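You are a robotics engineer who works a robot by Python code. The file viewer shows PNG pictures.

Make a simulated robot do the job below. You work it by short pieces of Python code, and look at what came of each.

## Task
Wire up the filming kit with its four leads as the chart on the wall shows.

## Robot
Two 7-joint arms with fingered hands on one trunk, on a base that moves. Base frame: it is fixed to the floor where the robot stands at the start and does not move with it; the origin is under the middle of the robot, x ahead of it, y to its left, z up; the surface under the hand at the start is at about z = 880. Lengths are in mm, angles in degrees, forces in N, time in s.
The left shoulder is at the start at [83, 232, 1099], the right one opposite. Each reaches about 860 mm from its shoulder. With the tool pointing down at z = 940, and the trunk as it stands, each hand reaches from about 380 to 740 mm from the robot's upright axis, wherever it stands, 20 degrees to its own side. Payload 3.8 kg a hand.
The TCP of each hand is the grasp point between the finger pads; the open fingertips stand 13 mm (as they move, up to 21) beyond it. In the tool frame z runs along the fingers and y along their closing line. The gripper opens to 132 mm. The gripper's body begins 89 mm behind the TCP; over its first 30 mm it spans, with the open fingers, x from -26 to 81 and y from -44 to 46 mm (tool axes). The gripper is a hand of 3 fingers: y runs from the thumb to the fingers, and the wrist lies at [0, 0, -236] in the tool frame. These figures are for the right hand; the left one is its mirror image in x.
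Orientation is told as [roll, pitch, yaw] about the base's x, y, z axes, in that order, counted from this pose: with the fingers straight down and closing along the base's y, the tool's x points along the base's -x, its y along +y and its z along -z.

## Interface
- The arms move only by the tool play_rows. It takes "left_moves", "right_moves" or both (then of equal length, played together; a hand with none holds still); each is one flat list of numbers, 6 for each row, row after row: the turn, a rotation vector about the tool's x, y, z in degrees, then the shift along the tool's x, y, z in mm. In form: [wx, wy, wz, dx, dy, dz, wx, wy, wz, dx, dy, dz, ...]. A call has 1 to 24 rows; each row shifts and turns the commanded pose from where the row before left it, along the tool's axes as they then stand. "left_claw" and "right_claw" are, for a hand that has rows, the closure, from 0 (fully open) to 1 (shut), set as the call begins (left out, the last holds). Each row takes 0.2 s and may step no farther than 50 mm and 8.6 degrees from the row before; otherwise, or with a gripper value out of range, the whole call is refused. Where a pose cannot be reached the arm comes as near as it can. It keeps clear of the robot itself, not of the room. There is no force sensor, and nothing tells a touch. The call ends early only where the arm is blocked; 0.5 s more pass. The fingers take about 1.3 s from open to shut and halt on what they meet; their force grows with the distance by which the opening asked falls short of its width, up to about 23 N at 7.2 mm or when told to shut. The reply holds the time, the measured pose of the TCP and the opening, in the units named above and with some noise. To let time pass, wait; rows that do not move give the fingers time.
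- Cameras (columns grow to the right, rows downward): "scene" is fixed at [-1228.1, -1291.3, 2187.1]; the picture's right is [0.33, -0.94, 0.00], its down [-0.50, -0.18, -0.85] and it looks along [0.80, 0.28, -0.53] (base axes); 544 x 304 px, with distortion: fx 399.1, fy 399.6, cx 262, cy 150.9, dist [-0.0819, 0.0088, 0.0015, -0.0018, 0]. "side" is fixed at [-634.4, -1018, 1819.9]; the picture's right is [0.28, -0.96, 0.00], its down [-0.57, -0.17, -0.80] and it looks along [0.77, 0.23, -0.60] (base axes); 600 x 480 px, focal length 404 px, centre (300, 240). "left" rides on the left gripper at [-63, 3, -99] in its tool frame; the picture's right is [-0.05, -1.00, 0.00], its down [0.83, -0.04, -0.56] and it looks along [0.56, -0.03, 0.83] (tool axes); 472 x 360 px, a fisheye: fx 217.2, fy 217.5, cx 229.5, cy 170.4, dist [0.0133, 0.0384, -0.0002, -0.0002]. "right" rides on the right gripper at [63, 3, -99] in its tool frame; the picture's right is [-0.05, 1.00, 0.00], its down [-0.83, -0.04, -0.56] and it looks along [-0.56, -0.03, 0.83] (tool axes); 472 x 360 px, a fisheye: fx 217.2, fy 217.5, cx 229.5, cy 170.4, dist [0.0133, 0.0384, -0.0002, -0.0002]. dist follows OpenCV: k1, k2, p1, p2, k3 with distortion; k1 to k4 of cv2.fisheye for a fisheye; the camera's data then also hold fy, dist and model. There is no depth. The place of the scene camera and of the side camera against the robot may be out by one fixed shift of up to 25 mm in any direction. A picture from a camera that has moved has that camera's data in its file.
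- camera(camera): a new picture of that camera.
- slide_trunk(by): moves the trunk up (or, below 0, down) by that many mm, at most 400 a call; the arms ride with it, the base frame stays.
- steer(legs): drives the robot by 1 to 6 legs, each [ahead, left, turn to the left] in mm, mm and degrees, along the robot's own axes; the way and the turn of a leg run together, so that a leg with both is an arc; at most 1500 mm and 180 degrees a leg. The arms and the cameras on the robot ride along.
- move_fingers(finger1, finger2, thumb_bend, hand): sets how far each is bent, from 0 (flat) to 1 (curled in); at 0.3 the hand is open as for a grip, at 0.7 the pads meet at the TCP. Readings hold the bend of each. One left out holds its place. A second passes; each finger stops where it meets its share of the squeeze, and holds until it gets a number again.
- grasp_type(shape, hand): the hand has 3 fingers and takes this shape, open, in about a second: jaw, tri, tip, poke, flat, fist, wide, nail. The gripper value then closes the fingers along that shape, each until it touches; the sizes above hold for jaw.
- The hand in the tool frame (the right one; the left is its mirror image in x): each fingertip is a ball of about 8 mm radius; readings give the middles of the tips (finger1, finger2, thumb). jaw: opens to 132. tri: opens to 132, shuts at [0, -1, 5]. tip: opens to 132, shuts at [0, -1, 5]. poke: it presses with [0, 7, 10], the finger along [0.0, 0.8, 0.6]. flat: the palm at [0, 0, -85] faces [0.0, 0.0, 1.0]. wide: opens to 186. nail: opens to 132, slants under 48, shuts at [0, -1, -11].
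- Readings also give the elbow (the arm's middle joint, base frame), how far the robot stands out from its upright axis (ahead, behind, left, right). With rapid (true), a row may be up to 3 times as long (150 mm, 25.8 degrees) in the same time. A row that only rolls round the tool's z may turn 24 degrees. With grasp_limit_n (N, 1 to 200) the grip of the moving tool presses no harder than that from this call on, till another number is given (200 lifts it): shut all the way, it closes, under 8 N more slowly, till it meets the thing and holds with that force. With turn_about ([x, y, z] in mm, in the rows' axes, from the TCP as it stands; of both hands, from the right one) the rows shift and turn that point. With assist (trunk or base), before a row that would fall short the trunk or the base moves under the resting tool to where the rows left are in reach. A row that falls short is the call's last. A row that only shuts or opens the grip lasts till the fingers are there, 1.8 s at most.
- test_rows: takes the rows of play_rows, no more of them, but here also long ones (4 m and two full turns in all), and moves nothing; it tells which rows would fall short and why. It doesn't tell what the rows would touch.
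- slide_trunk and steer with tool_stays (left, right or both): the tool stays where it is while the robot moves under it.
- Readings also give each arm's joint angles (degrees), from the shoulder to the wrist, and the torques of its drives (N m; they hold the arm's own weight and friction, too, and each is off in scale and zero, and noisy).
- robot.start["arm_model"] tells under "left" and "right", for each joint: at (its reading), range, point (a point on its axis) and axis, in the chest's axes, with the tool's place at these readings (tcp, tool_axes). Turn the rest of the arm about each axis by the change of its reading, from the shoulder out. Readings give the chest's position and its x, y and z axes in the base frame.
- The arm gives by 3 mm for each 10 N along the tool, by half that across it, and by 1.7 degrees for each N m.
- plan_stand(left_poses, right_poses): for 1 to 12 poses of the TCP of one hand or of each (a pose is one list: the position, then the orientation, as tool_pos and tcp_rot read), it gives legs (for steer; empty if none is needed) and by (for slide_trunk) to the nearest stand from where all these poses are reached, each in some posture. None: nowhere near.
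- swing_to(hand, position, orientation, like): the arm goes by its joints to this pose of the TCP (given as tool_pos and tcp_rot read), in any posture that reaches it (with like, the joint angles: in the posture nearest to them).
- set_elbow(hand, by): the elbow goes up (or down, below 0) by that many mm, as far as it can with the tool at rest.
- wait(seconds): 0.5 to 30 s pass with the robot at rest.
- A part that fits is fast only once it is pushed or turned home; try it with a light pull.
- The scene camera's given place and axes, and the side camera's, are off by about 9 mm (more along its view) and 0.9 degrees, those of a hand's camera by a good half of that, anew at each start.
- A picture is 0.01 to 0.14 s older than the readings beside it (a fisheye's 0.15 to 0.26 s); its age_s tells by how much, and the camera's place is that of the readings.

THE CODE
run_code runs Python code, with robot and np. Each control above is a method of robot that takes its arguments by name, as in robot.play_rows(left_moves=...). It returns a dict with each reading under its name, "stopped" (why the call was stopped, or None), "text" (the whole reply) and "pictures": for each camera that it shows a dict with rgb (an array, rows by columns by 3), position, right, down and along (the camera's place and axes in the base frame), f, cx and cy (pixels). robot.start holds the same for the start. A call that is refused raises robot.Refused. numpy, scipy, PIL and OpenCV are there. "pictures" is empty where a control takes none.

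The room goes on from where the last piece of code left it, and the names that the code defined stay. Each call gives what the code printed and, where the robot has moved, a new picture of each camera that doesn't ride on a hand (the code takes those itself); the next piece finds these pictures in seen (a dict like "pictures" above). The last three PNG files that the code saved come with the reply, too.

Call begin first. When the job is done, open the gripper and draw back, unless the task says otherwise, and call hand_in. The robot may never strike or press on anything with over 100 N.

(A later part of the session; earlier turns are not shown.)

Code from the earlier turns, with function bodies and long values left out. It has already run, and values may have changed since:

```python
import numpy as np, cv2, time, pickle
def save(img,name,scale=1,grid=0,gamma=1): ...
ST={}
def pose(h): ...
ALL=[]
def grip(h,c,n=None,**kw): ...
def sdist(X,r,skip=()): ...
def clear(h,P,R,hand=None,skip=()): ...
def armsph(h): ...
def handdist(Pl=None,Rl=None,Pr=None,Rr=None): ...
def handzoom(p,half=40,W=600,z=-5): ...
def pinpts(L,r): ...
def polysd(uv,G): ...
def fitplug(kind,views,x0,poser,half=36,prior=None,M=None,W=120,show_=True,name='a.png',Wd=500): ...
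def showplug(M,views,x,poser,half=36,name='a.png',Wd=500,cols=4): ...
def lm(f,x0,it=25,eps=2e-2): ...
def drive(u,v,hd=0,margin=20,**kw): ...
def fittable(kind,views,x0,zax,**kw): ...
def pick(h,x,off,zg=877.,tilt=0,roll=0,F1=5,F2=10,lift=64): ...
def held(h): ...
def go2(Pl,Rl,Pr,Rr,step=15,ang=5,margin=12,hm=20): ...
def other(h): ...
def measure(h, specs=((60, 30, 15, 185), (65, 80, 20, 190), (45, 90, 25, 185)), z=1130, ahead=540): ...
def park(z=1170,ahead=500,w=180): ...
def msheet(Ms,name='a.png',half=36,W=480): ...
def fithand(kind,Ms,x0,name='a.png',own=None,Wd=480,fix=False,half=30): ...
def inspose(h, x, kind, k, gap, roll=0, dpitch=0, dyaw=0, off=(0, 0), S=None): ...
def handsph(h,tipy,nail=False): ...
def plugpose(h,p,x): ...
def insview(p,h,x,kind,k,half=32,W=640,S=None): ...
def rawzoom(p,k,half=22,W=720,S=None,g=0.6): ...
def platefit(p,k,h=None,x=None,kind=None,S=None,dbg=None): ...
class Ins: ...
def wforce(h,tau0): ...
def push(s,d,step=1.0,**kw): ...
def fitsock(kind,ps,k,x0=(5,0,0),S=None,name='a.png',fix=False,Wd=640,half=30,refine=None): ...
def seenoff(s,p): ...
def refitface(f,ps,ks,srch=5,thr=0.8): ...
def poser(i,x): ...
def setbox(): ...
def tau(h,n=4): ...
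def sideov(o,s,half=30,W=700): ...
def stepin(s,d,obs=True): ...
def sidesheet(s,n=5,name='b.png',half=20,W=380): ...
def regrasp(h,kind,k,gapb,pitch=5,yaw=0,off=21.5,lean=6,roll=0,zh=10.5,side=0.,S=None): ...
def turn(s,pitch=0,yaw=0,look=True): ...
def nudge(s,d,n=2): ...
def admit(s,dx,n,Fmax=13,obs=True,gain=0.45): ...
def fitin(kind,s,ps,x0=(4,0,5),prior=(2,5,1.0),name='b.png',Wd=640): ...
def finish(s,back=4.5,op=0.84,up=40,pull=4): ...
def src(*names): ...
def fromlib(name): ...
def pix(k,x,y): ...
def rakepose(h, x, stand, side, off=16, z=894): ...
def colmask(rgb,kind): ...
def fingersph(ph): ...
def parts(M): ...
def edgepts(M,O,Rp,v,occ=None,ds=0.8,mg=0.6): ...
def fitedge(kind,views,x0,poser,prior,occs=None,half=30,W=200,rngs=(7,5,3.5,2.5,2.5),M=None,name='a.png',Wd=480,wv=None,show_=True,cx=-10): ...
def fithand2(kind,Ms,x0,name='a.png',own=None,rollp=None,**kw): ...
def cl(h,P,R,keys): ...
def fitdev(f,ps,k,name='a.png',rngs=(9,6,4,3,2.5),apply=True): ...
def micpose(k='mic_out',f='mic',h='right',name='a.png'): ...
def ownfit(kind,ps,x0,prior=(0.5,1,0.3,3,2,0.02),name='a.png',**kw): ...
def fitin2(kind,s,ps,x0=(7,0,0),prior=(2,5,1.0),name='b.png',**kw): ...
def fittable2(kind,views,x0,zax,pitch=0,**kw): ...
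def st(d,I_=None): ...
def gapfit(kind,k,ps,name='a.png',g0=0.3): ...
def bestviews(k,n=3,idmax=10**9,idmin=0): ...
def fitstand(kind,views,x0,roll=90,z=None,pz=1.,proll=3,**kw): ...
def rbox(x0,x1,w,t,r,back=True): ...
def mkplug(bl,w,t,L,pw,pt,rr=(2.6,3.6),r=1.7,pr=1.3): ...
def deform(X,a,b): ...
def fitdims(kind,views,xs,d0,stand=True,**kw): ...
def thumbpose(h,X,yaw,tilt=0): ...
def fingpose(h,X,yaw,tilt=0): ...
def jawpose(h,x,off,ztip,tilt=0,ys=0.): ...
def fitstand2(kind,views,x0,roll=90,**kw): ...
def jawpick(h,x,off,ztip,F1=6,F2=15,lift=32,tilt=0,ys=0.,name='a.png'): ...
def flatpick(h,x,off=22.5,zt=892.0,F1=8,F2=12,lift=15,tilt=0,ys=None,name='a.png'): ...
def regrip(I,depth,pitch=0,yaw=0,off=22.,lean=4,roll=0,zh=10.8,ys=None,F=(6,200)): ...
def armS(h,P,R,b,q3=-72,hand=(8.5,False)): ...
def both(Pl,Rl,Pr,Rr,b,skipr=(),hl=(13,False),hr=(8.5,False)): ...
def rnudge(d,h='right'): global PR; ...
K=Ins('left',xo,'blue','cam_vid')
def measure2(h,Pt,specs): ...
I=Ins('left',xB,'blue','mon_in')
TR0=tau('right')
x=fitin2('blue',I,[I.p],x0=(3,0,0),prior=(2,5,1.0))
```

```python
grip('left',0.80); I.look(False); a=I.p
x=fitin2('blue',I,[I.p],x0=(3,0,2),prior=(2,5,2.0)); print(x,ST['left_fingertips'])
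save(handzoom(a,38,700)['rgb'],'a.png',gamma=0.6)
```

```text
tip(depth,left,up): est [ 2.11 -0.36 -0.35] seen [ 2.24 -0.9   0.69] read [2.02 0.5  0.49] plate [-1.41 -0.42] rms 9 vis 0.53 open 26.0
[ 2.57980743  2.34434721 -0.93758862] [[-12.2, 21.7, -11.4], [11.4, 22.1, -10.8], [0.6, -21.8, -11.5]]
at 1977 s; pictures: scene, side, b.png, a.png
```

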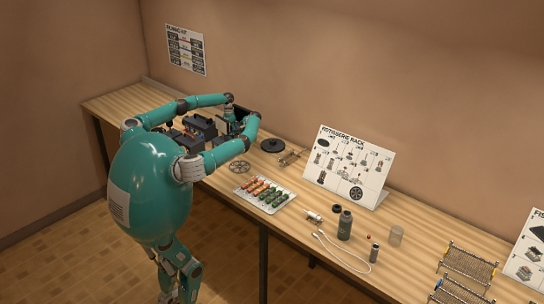

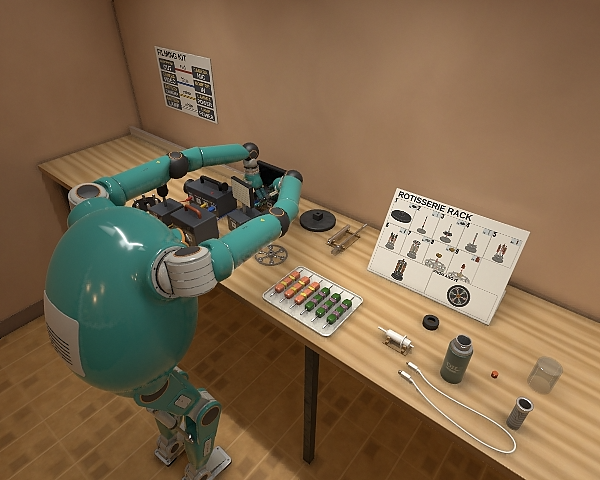

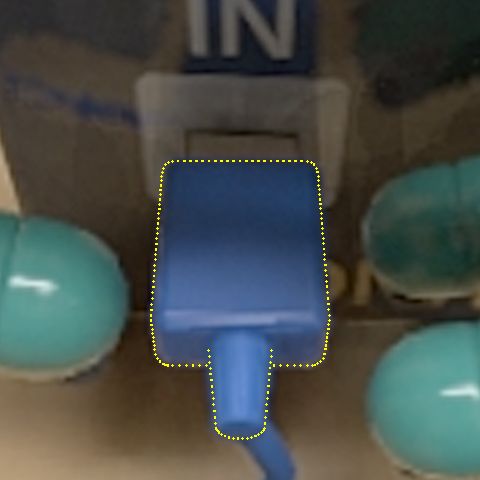

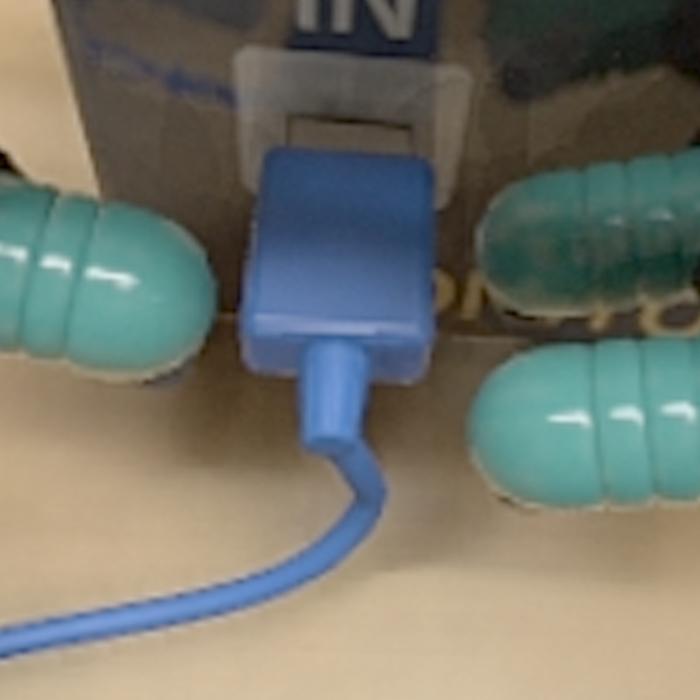

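```python
J=regrip(I,2.7,pitch=0,yaw=1.5,off=22.8,lean=2,roll=2.0,zh=11.0)
print(handdist(),clear('left',*pose('left'),skip=('mon',)),sdist(*armsph('left')))
for i in range(10):
    f=rnudge([0,0,-1.8])
    if f[2]<-21: break
print(ST['right_fingertips']); J.look(False); print(wforce('left',J.tau0).round(1))
J.sheet()
```

```text
clear now (6.6, 'mon', [12, 58, -45]) when home (0.6, 'mon', [12, 55, -45])
tip(depth,left,up): est [ 2.74 -1.27  1.71] seen [ 2.74 -1.27  1.71] read [2.51 0.01 1.51] plate [-1.29 -0.42] rms 9 vis 0.49 open 26.0
tip(depth,left,up): est [ 2.32 -0.9  -0.13] seen [ 2.1  -0.99 -0.02] read [2.16 0.25 0.13] plate [-1.24  0.21] rms 9 vis 0.53 open 26.0
tip(depth,left,up): est [2.5  0.21 0.02] seen [2.23 0.25 0.2 ] read [ 1.74  1.26 -0.29] plate [-1.03 -0.92] rms 10 vis 0.54 open 26.0
tip(depth,left,up): est [2.5  0.21 0.02] seen [2.17 0.01 0.14] read [ 1.61  1.32 -0.42] plate [-1.35 -1.06] rms 10 vis 0.49 open 11.9
[ 0.1 -0.6  0.2] [[-12.2, 8.5, -10.1], [11.5, 16.3, -10.4], [-0.4, -17.8, -11.8]]
tip(depth,left,up): est [2.5  0.21 0.02] seen [ 2.1  -0.01 -0.02] read [ 1.62  1.39 -0.49] plate [-1.42 -0.89] rms 10 vis 0.48 open 10.4
[ 0.5 -0.2  0.5] [[-12.0, 7.0, -10.7], [11.7, 14.8, -11.3], [-0.3, -15.6, -12.5]]
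11.0 (12.8, 'panel', [-70, -4, -110]) (np.float64(22.953234744015063), 'panel', np.int64(24))
   R [ 868.  -177.   961.4] read [ 867.7 -176.7  968.2] F [-1.   1.2 -9.9]
   R [ 868.  -177.   959.6] read [ 867.7 -177.   967.8] F [  0.7   0.8 -13.1]
   R [ 868.  -177.   957.8] read [ 867.9 -177.5  967.4] F [  1.1   1.  -14.8]
   R [ 868. -177.  956.] read [ 867.8 -177.6  967.2] F [  0.4   2.1 -17.6]
   R [ 868.  -177.   954.2] read [ 867.8 -177.7  967. ] F [  2.2   3.4 -19.7]
   R [ 868.  -177.   952.4] read [ 868.7 -178.   965.9] F [  3.1   4.1 -22.2]
[[11.4, 3.0, 4.6], [-12.9, 1.3, 6.0], [0.0, -2.2, 1.4]]
tip(depth,left,up): est [2.5  0.21 0.02] seen [ 2.42 -0.15 -0.27] read [ 2.15  0.5  -0.52] plate [-0.67 -0.49] rms 11 vis 0.49 open 10.3
[-3.  -0.9  1.6]
at 1992 s; pictures: scene, side, a.png
```

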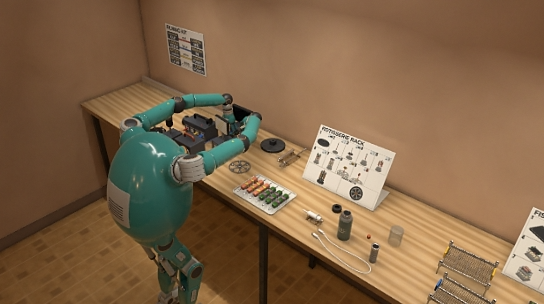

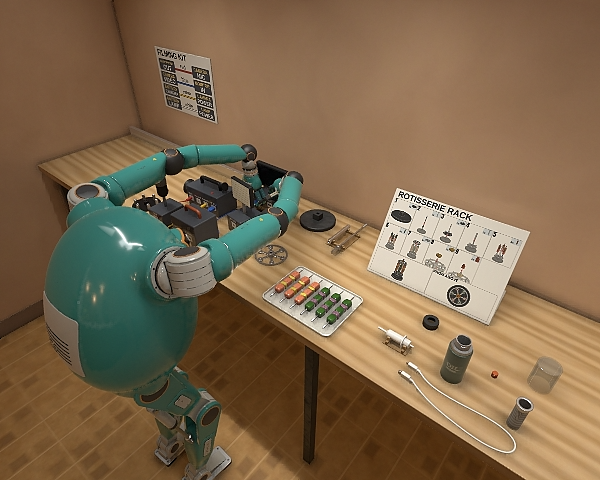

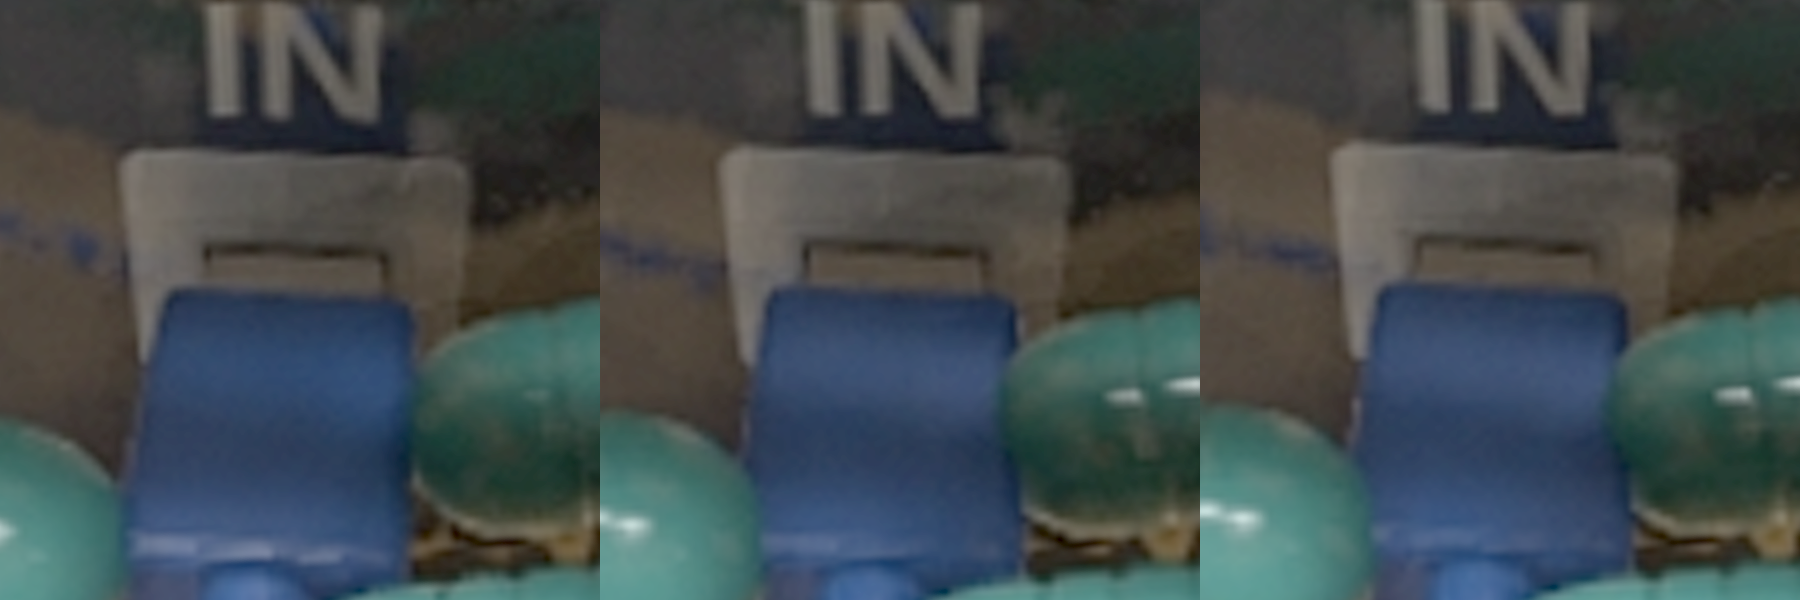

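```python
rnudge([-2,-1.5,0]); rnudge([-2,-0.5,-1]); J.look(False); print(wforce('left',J.tau0).round(1))
x=fitin2('blue',J,[J.p],x0=(3,0,0),prior=(2,5,1.0)); print(x)
if abs(x[1])>1: turn(J,yaw=-np.clip(x[1],-2.5,2.5))
J.f=wforce('left',J.tau0)
for i in range(6):
    f0=J.f[0]
    admit(J,1.2,1,Fmax=25,obs=False,gain=0.15); print('      right F',wforce('right',TR0).round(1),ST['left_fingertips'])
    if J.f[0]>11.5: break
J.sheet()
```

```text
R [ 866.  -178.5  952.4] read [ 868.4 -178.4  965.9] F [ -3.9   0.6 -19.6]
   R [ 864.  -179.   951.4] read [ 868.6 -179.2  965.5] F [ -7.3   0.4 -22.2]
tip(depth,left,up): est [2.5  0.21 0.02] seen [ 2.64 -0.11 -0.48] read [ 2.35  0.63 -0.76] plate [-0.76 -0.53] rms 11 vis 0.49 open 9.9
[ 0.4 -0.5  0.7]
[ 2.78057617  1.72510809 -0.07769585]
tip(depth,left,up): est [2.5  0.14 0.02] seen [ 2.39  0.17 -0.35] read [ 2.49  1.54 -0.19] plate [-1.37  0.25] rms 9 vis 0.46 open 9.9
   force [1.  0.6 0.4]
tip(depth,left,up): est [ 3.7   0.05 -0.04] seen [ 2.65  0.16 -0.39] read [ 2.77  1.62 -0.21] plate [-1.45  0.28] rms 10 vis 0.45 open 9.9
   step [ 1.2  -0.09 -0.07] F [4.2 0.6 1.8]
      right F [ -7.6   0.5 -21.4] [[-12.0, 7.0, -10.7], [11.7, 14.8, -11.3], [-0.3, -15.6, -12.5]]
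tip(depth,left,up): est [ 4.9  -0.05 -0.32] seen [ 1.95  0.27 -0.22] read [ 1.95  1.45 -0.19] plate [-1.18  0.02] rms 10 vis 0.47 open 9.9
   step [ 1.2  -0.1  -0.28] F [ 8.5  0.3 -0.7]
      right F [ -8.7   0.2 -21. ] [[-12.0, 7.0, -10.7], [11.7, 14.8, -11.3], [-0.3, -15.6, -12.5]]
tip(depth,left,up): est [ 6.1  -0.09 -0.22] seen [ 2.29  0.15 -0.66] read [ 2.3   1.25 -0.61] plate [-1.1   0.06] rms 9 vis 0.48 open 10.0
   step [ 1.2  -0.04  0.1 ] F [10.4 -0.4 -0.4]
      right F [ -8.9   0.1 -20.6] [[-12.0, 7.0, -10.7], [12.2, 14.5, -12.3], [-0.1, -15.4, -12.0]]
tip(depth,left,up): est [ 7.3  -0.02 -0.16] seen [ 3.72  0.33 -1.69] read [ 3.68  1.45 -1.71] plate [-1.13 -0.06] rms 11 vis 0.48 open 10.0
   step [1.2  0.06 0.06] F [12.3  0.  -0.9]
      right F [ -9.1   0.1 -20.3] [[-12.0, 7.0, -10.7], [12.2, 14.5, -12.3], [-0.1, -15.4, -12.0]]
at 2002 s; pictures: scene, side, b.png, a.png
```

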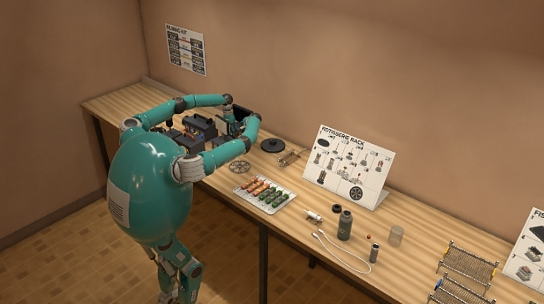

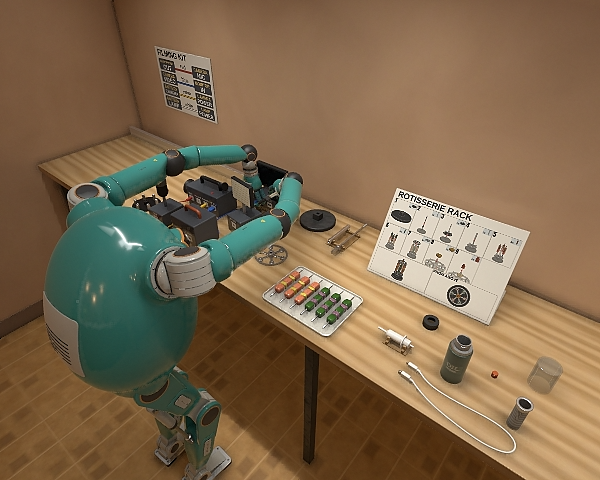

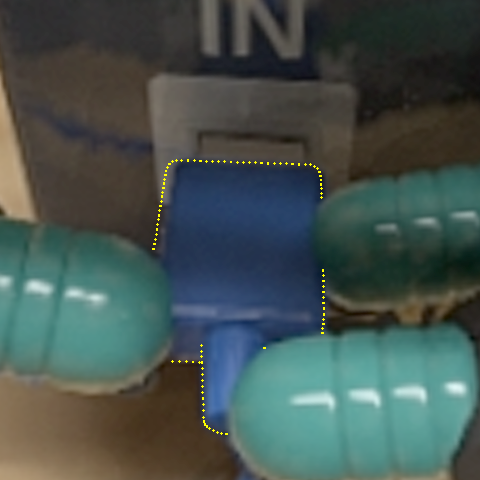

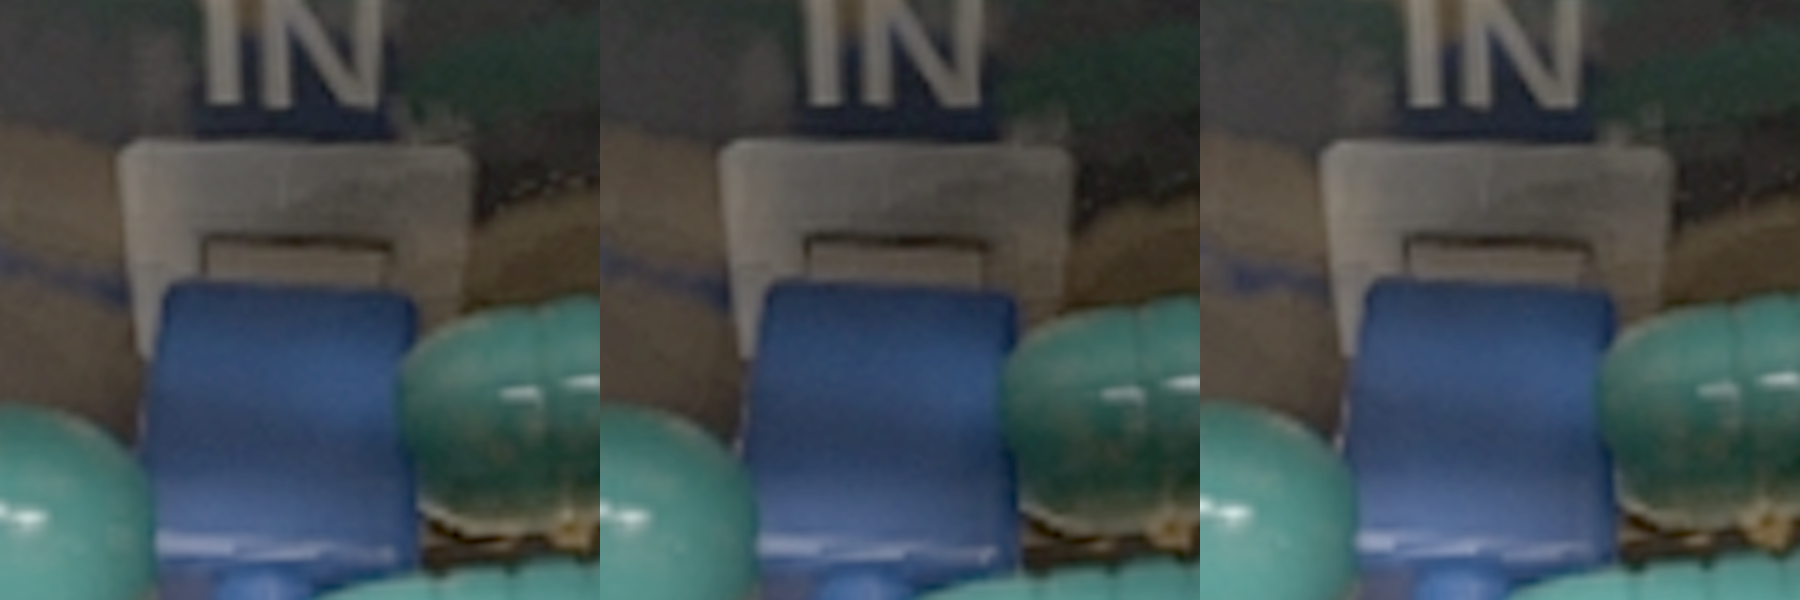

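```python
rnudge([0,0,-2.5])
J.f=wforce('left',J.tau0)
for i in range(7):
    f0=J.f[0]
    admit(J,1.2,1,Fmax=25,obs=False,gain=0.15); print('      right F',wforce('right',TR0).round(1),ST['left_fingertips'])
    if J.f[0]>21 or J.f[0]<f0-1.5: break
J.sheet()
```

```text
R [ 864.  -179.   948.9] read [ 867.  -179.7  965.6] F [ -8.9   0.1 -22.6]
tip(depth,left,up): est [ 8.5  -0.03  0.05] seen [ 4.26  0.11 -1.32] read [ 4.19  1.28 -1.36] plate [-1.17 -0.11] rms 10 vis 0.45 open 10.0
   step [ 1.2  -0.01  0.2 ] F [13.4 -0.8 -0.3]
      right F [ -8.8   0.3 -22.2] [[-12.0, 7.0, -10.7], [12.2, 14.5, -12.3], [-0.1, -15.4, -12.0]]
tip(depth,left,up): est [9.7  0.08 0.09] seen [ 5.37  0.04 -1.21] read [ 5.14  1.22 -1.43] plate [-1.18 -0.43] rms 10 vis 0.43 open 10.0
   step [1.2  0.11 0.04] F [15.1 -0.1 -0.5]
      right F [ -9.1   0.3 -22. ] [[-12.0, 7.0, -10.7], [12.2, 14.5, -12.3], [-0.1, -15.4, -12.0]]
tip(depth,left,up): est [10.9   0.1   0.17] seen [ 8.59  0.16 -1.08] read [ 8.54  2.42 -1.09] plate [-2.26 -0.06] rms 8 vis 0.33 open 9.9
   step [1.2  0.02 0.08] F [9.6 1.  0. ]
      right F [ -8.    0.4 -22.7] [[-12.0, 7.0, -10.7], [11.6, 14.8, -11.1], [0.2, -16.2, -12.7]]
at 2008 s; pictures: scene, side, a.png
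```

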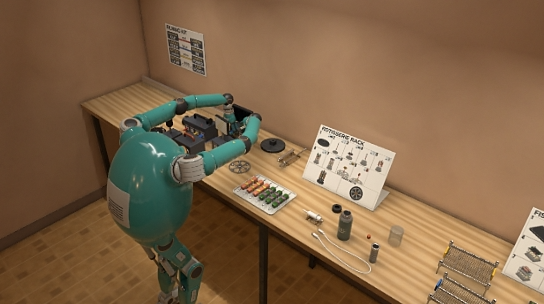

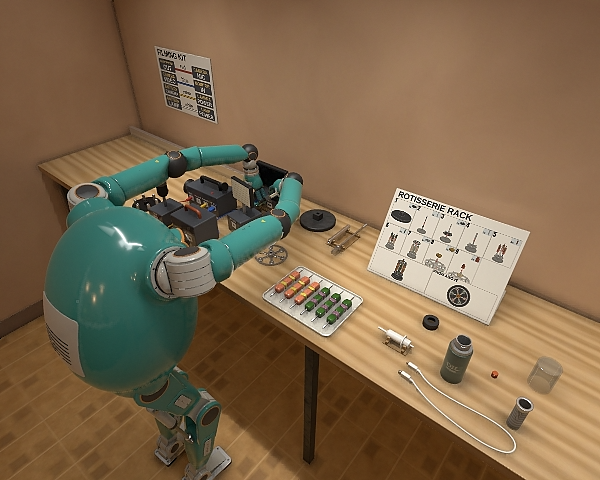

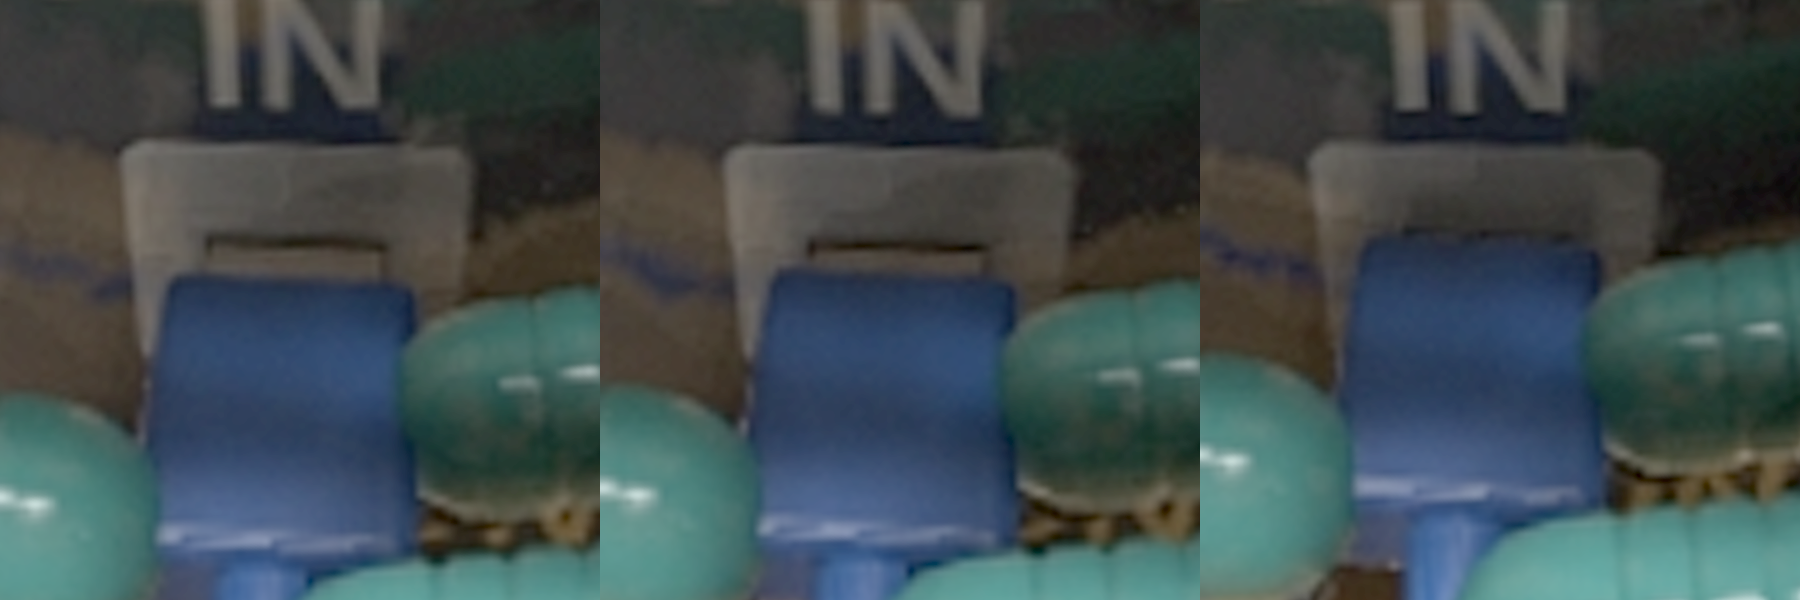

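```python
for i in range(5):
    admit(J,1.2,1,Fmax=25,obs=False,gain=0.15); print('      right F',wforce('right',TR0).round(1),cl('left',*pose('left'),['mon']))
    if J.f[0]>16: break
J.sheet()
```

```text
tip(depth,left,up): est [12.1  -0.05  0.17] seen [ 8.63 -0.03 -0.94] read [ 8.18  0.69 -1.39] plate [-0.74 -0.87] rms 7 vis 0.37 open 9.9
   step [ 1.2  -0.16 -0.  ] F [13.4  0.4 -1.4]
      right F [ -8.5   1.6 -22.9] {'mon': 2.8}
tip(depth,left,up): est [13.3  -0.11  0.37] seen [ 9.1  -0.05 -0.42] read [ 9.04  0.69 -0.46] plate [-0.74 -0.09] rms 8 vis 0.32 open 9.9
   step [ 1.2  -0.06  0.21] F [15.7  0.7 -0.7]
      right F [ -8.7   1.4 -22.4] {'mon': 2.7}
tip(depth,left,up): est [14.5  -0.21  0.48] seen [ 9.45 -0.03 -0.45] read [ 9.83  0.96 -0.03] plate [-0.98  0.78] rms 7 vis 0.28 open 9.9
   step [ 1.2  -0.1   0.11] F [18.8 -0.  -1.9]
      right F [ -8.8   1.4 -22.1] {'mon': 1.4}
at 2013 s; pictures: scene, side, a.png
```

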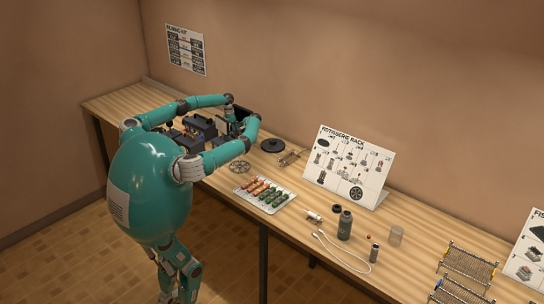

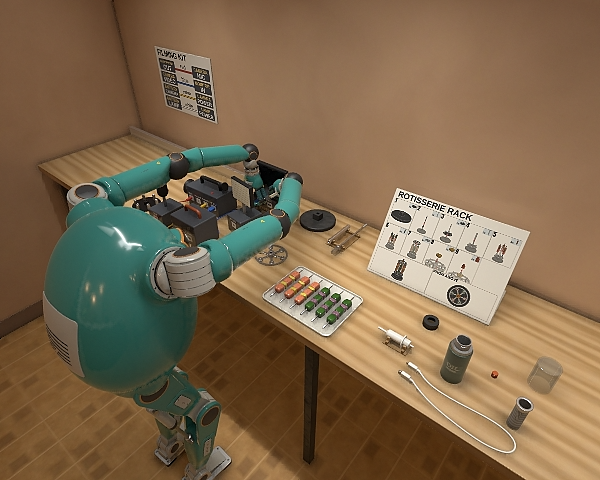

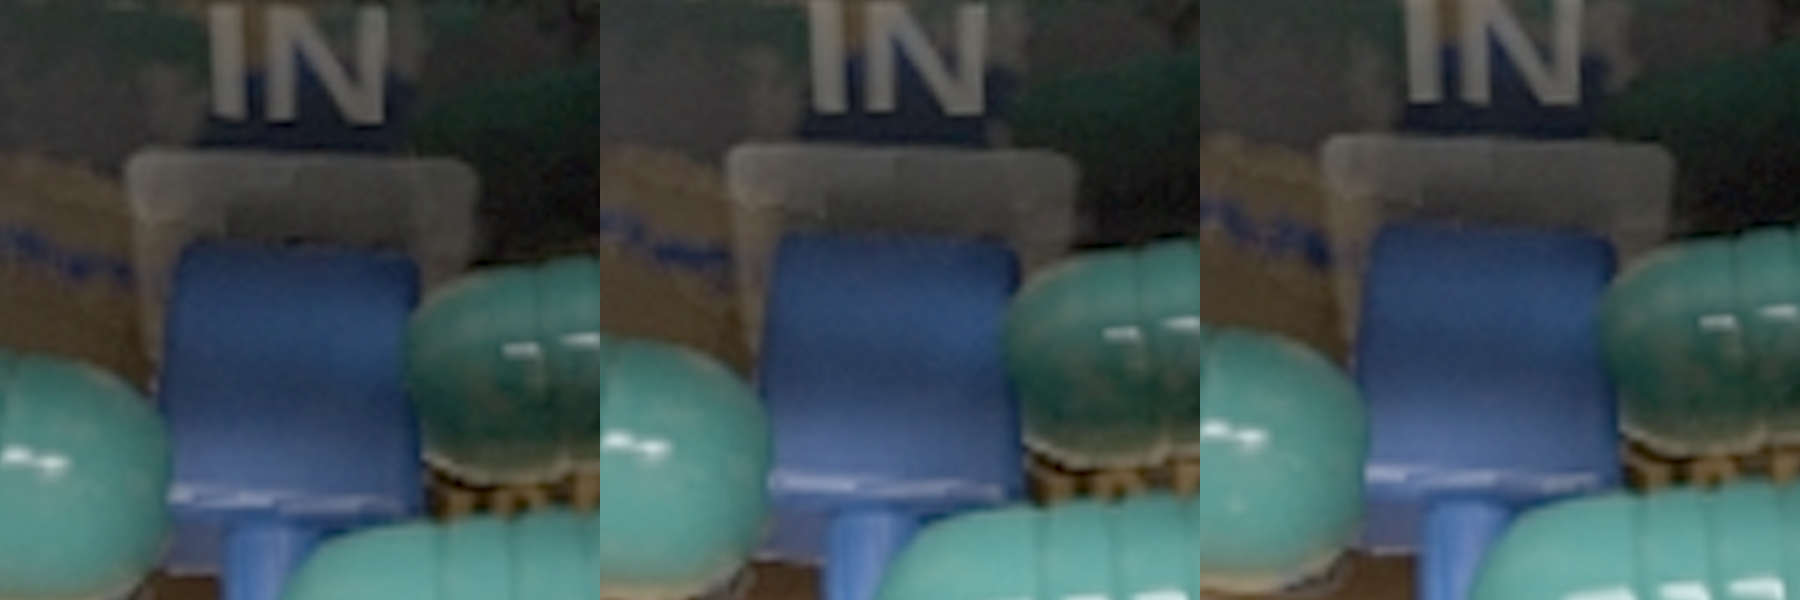

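```python
print(fitin2('blue',J,[J.p],x0=(8.5,0,0),prior=(2,5,1.0)))
turn(J,pitch=1.2); print(fitin2('blue',J,[J.p],x0=(8.5,0,0),prior=(2,5,1.0)))
turn(J,yaw=1.0); print(fitin2('blue',J,[J.p],x0=(8.5,0,0),prior=(2,5,1.0)))
st((0.8,0,0),J); print(fitin2('blue',J,[J.p],x0=(8.5,0,0),prior=(2,5,1.0)),wforce('right',TR0).round(1))
J.sheet()
```

```text
[ 8.6213919  -0.45551847  0.54980859]
tip(depth,left,up): est [14.49 -0.21  0.79] seen [9.35 0.   0.2 ] read [9.75 0.74 0.66] plate [-0.73  0.84] rms 9 vis 0.27 open 10.0
   force [16.   1.  -1.8]
[ 8.52415271 -0.43131341  0.18742519]
tip(depth,left,up): est [14.49  0.04  0.79] seen [9.47 0.22 0.24] read [10.03  1.12  0.9 ] plate [-0.87  1.18] rms 10 vis 0.25 open 10.0
   force [17.5  0.4 -1.1]
[8.62730508 0.01940307 0.2572963 ]
tip(depth,left,up): est [15.29  0.04  0.79] seen [9.52 0.23 0.24] read [10.08  1.14  0.89] plate [-0.87  1.19] rms 10 vis 0.25 open 10.0
   step (0.8, 0, 0) F [17.6  0.1 -1. ]
[8.59886612 0.03189604 0.21811514] [ -8.1   1.  -22.2]
at 2016 s; pictures: scene, side, b.png, a.png
```

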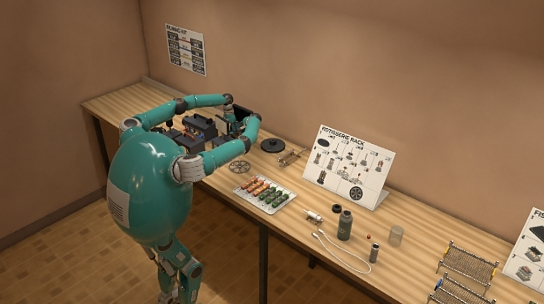

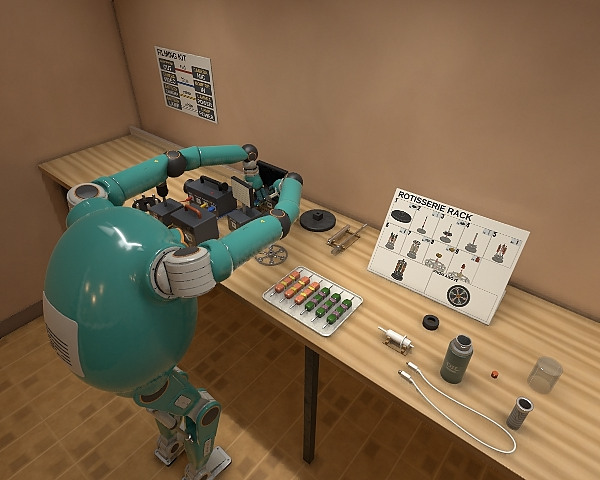

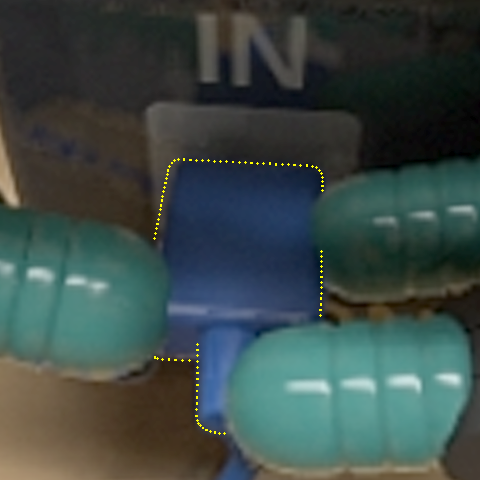

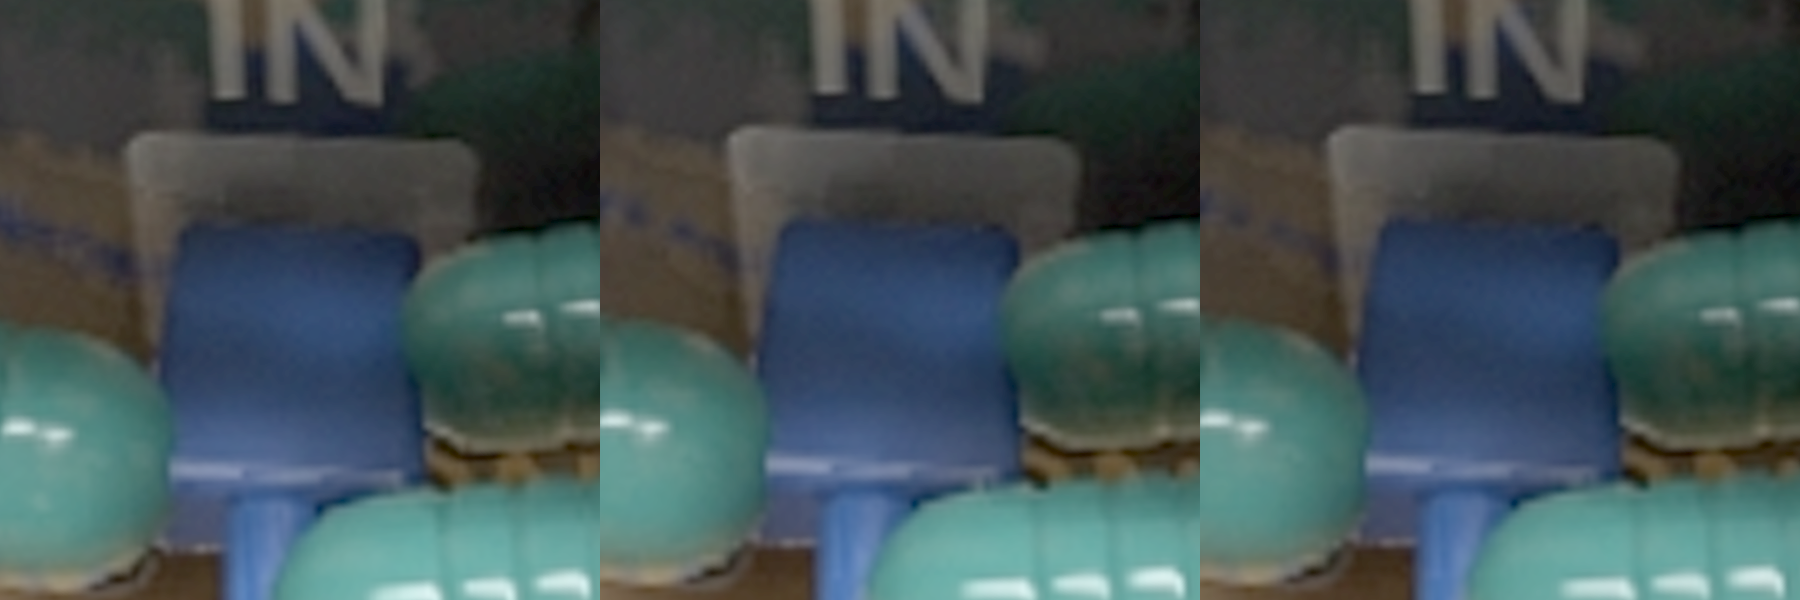

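```python
st((-3.5,0,0),J); rnudge([2.5,0,0])
f=J.nudge((-2.5,0,0)); print(f.round(1)); tot=0
while f[0]>-4.5 and tot<6: f=J.nudge((-1,0,0)); tot+=1; print('pull',f.round(1))
J.look(False); print(fitin2('blue',J,[J.p],x0=(8.5,0,0),prior=(2,5,1.0)))
f=J.nudge((min(-f[0]/2.4,3),0,0)); print('back',f.round(1))
grip('left',0.79); J.look(False); print(fitin2('blue',J,[J.p],x0=(8.5,0,0),prior=(2,5,1.0)))
save(handzoom(J.p,38,700)['rgb'],'a.png',gamma=0.6)
```

```text
tip(depth,left,up): est [11.79  0.04  0.79] seen [8.91 0.24 0.54] read [9.81 1.26 1.54] plate [-0.97  1.84] rms 10 vis 0.24 open 10.0
   step (-3.5, 0, 0) F [ 8.9  0.6 -0.9]
   R [ 866.5 -179.   948.9] read [ 866.8 -179.8  965.2] F [ -0.5   4.1 -23.8]
[ 2.1 -2.2 -2.8]
pull [-0.3 -1.8 -1.6]
pull [-2.5 -2.8 -1.3]
pull [-4.6 -1.9 -1.2]
tip(depth,left,up): est [6.29 0.04 0.79] seen [ 7.78 -0.45 -0.07] read [ 7.69  2.09 -0.04] plate [-2.55 -0.04] rms 10 vis 0.33 open 9.9
[7.90625578 1.81582626 0.43612409]
back [ 1.  -1.3 -1.1]
tip(depth,left,up): est [8.23 0.04 0.79] seen [ 9.14  0.15 -1.26] read [ 9.79  1.31 -0.47] plate [-1.12  1.37] rms 9 vis 0.40 open 28.4
[8.29806102 2.02364593 0.37431505]
at 2028 s; pictures: scene, side, b.png, a.png
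```

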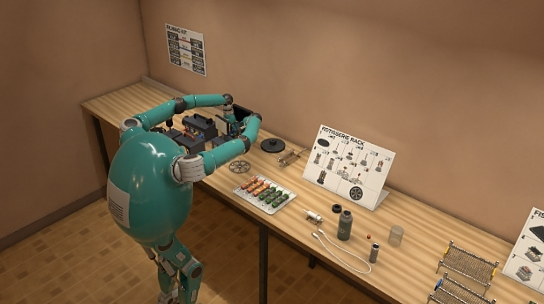

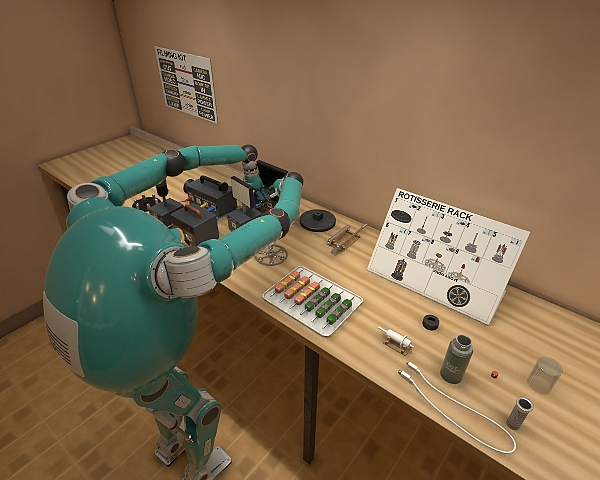

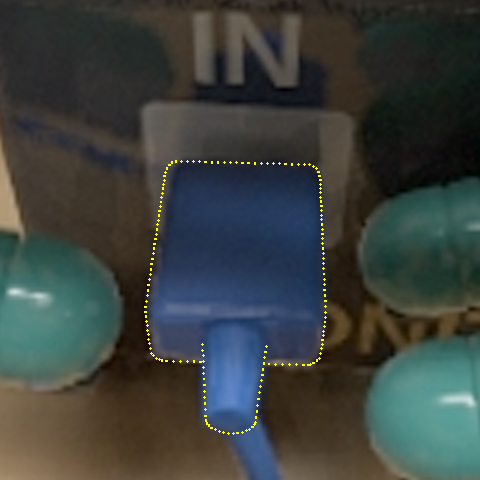

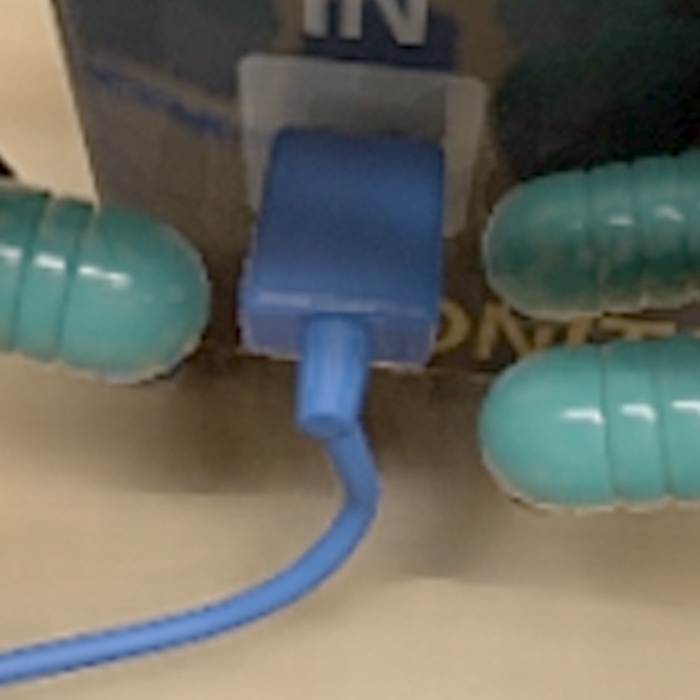

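```python
print(type(K.log),len(K.log))
ps=[q for q in ALL if q['hand']=='left' and 590<=q['id']<=607]
for q in ps:
    try: print(q['id'],q['toolf'][0].round(1),fitin2('blue',K,[q],x0=(8.5,0,0),prior=(2,5,1.0),show_=False).round(2))
    except Exception as e: print(q['id'],e)
```

```text
<class 'list'> 37
590 [657.6   2.  929.6] [ 8.88 -0.73  0.2 ]
591 [658.1   1.9 929.6] [ 7.55 -1.56  0.51]
592 [658.5   2.5 928.2] [ 8.85 -1.82  0.65]
593 [658.4   2.8 929.3] [ 8.91 -1.98  0.38]
594 [659.8   2.8 928.5] [ 7.7  -2.32  0.86]
595 [660.    2.8 928.9] [ 9.24 -2.37  0.85]
596 [660.    2.1 928.8] [ 7.7  -1.45  0.4 ]
597 [660.    2.  928.9] [ 7.76 -0.12  0.62]
598 [661.9   1.6 929.3] [7.84 0.33 0.33]
599 [664.2   2.2 929.2] [ 9.58 -0.42  0.24]
600 [664.4   2.1 929. ] [ 9.58 -0.16  0.19]
601 [664.7   1.4 929.2] [ 9.46 -0.13  0.01]
602 [665.1   1.9 929.5] [ 9.83 -0.09 -0.22]
603 [663.7   1.5 930.3] [ 9.78  0.02 -0.15]
604 [664.6   1.8 930.7] [ 9.84 -0.27  0.62]
605 [662.8   2.6 930.8] [ 9.59 -0.8  -0.23]
606 [658.7   2.8 974.9] [9.14 0.94 0.21]
at 2028 s; pictures: none, as the robot has not moved
```

```python
rnudge([-1.5,-0.7,0])
J2=regrip(J,8.3,pitch=0,yaw=0.5,off=24.6,lean=3,roll=1.5,zh=11.0,F=(6,16))
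print(fitin2('blue',J2,[J2.p],x0=(8.5,0,0),prior=(2,5,1.0)).round(2))
J2.f=wforce('left',J2.tau0)
for i in range(7):
    admit(J2,1.2,1,Fmax=25,obs=False,gain=0.15); print('      right F',wforce('right',TR0).round(1),fitin2('blue',J2,[J2.p],x0=(8.5,0,0),prior=(2,5,1.0)).round(2),cl('left',*pose('left'),['mon']))
    if J2.f[0]>12: break
J2.sheet()
```

```text
R [ 865.  -179.7  948.9] read [ 866.7 -179.9  965.1] F [ -2.1   1.8 -23.2]
clear now (4.2, 'mon', [12, 43, -16]) when home (3.6, 'mon', [12, 37, -16])
tip(depth,left,up): est [10.54  0.65 -0.99] seen [10.54  0.65 -0.99] read [10.74  1.42 -0.73] plate [-0.76  0.45] rms 10 vis 0.39 open 28.4
tip(depth,left,up): est [ 8.51  0.11 -0.64] seen [ 8.89  0.14 -1.09] read [ 8.8   1.76 -1.12] plate [-1.62 -0.12] rms 10 vis 0.43 open 28.4
tip(depth,left,up): est [ 8.58 -0.05  0.12] seen [ 8.75 -0.07 -0.07] read [9.07 0.97 0.33] plate [-1.02  0.7 ] rms 9 vis 0.39 open 28.4
tip(depth,left,up): est [ 8.58 -0.05  0.12] seen [ 8.75 -0.49 -0.17] read [9.01 1.19 0.19] plate [-1.67  0.59] rms 11 vis 0.31 open 12.1
[ 0.4 -0.4 -0.2] [[-11.8, 7.6, -11.7], [11.9, 15.8, -11.0], [-0.7, -18.2, -11.7]]
tip(depth,left,up): est [ 8.58 -0.05  0.12] seen [ 8.69 -0.36 -0.  ] read [8.97 1.11 0.37] plate [-1.46  0.63] rms 12 vis 0.30 open 9.2
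[ 0.4 -0.2 -0.7] [[-11.9, 6.9, -11.4], [12.0, 14.7, -11.4], [-0.7, -16.7, -11.7]]
[8.55 0.01 0.15]
tip(depth,left,up): est [ 9.78 -0.02  0.23] seen [ 8.84 -0.42  0.04] read [9.13 1.19 0.44] plate [-1.59  0.66] rms 12 vis 0.30 open 9.1
   step [1.2  0.03 0.11] F [2.7 0.1 0.7]
      right F [ -2.8   1.5 -22.8] [8.5  0.33 0.36] {'mon': 3.8}
tip(depth,left,up): est [10.98 -0.03  0.12] seen [ 9.02 -0.56 -0.16] read [9.34 0.79 0.26] plate [-1.34  0.72] rms 11 vis 0.30 open 9.1
   step [ 1.2  -0.01 -0.1 ] F [ 4.6 -0.9 -0.1]
      right F [ -3.1   1.4 -22.8] [8.43 0.64 0.17] {'mon': 3.6}
tip(depth,left,up): est [12.18  0.1   0.13] seen [ 9.6  -0.66 -0.82] read [ 9.33  0.92 -1.04] plate [-1.59 -0.46] rms 11 vis 0.34 open 9.2
   step [1.2  0.13 0.01] F [ 6.7 -0.8 -0.3]
      right F [ -3.8   1.2 -22.4] [8.27 0.7  0.4 ] {'mon': 3.3}
tip(depth,left,up): est [13.38  0.22  0.18] seen [ 9.37 -0.33 -0.56] read [ 9.44  1.01 -0.41] plate [-1.34  0.21] rms 11 vis 0.32 open 9.2
   step [1.2  0.12 0.04] F [ 8.8 -0.1  0.2]
      right F [ -4.4   0.8 -22.1] [ 8.29 -0.05  0.72] {'mon': 3.2}
tip(depth,left,up): est [14.58  0.24  0.15] seen [ 9.88 -0.44 -0.75] read [10.24  1.24 -0.27] plate [-1.66  0.81] rms 10 vis 0.29 open 9.2
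   step [ 1.2   0.01 -0.02] F [12.  -0.5 -1.1]
      right F [ -5.1   0.9 -21.9] [8.6  0.34 0.82] {'mon': 1.8}
tip(depth,left,up): est [15.78  0.31  0.32] seen [10.35 -0.55  0.33] read [10.6   1.28  0.69] plate [-1.83  0.59] rms 10 vis 0.25 open 9.2
   step [1.2  0.08 0.16] F [16.2 -0.8 -0.2]
      right F [ -5.9   0.5 -21.3] [ 8.81  0.38 -0.1 ] {'mon': 2.6}
at 2046 s; pictures: scene, side, b.png, a.png
```

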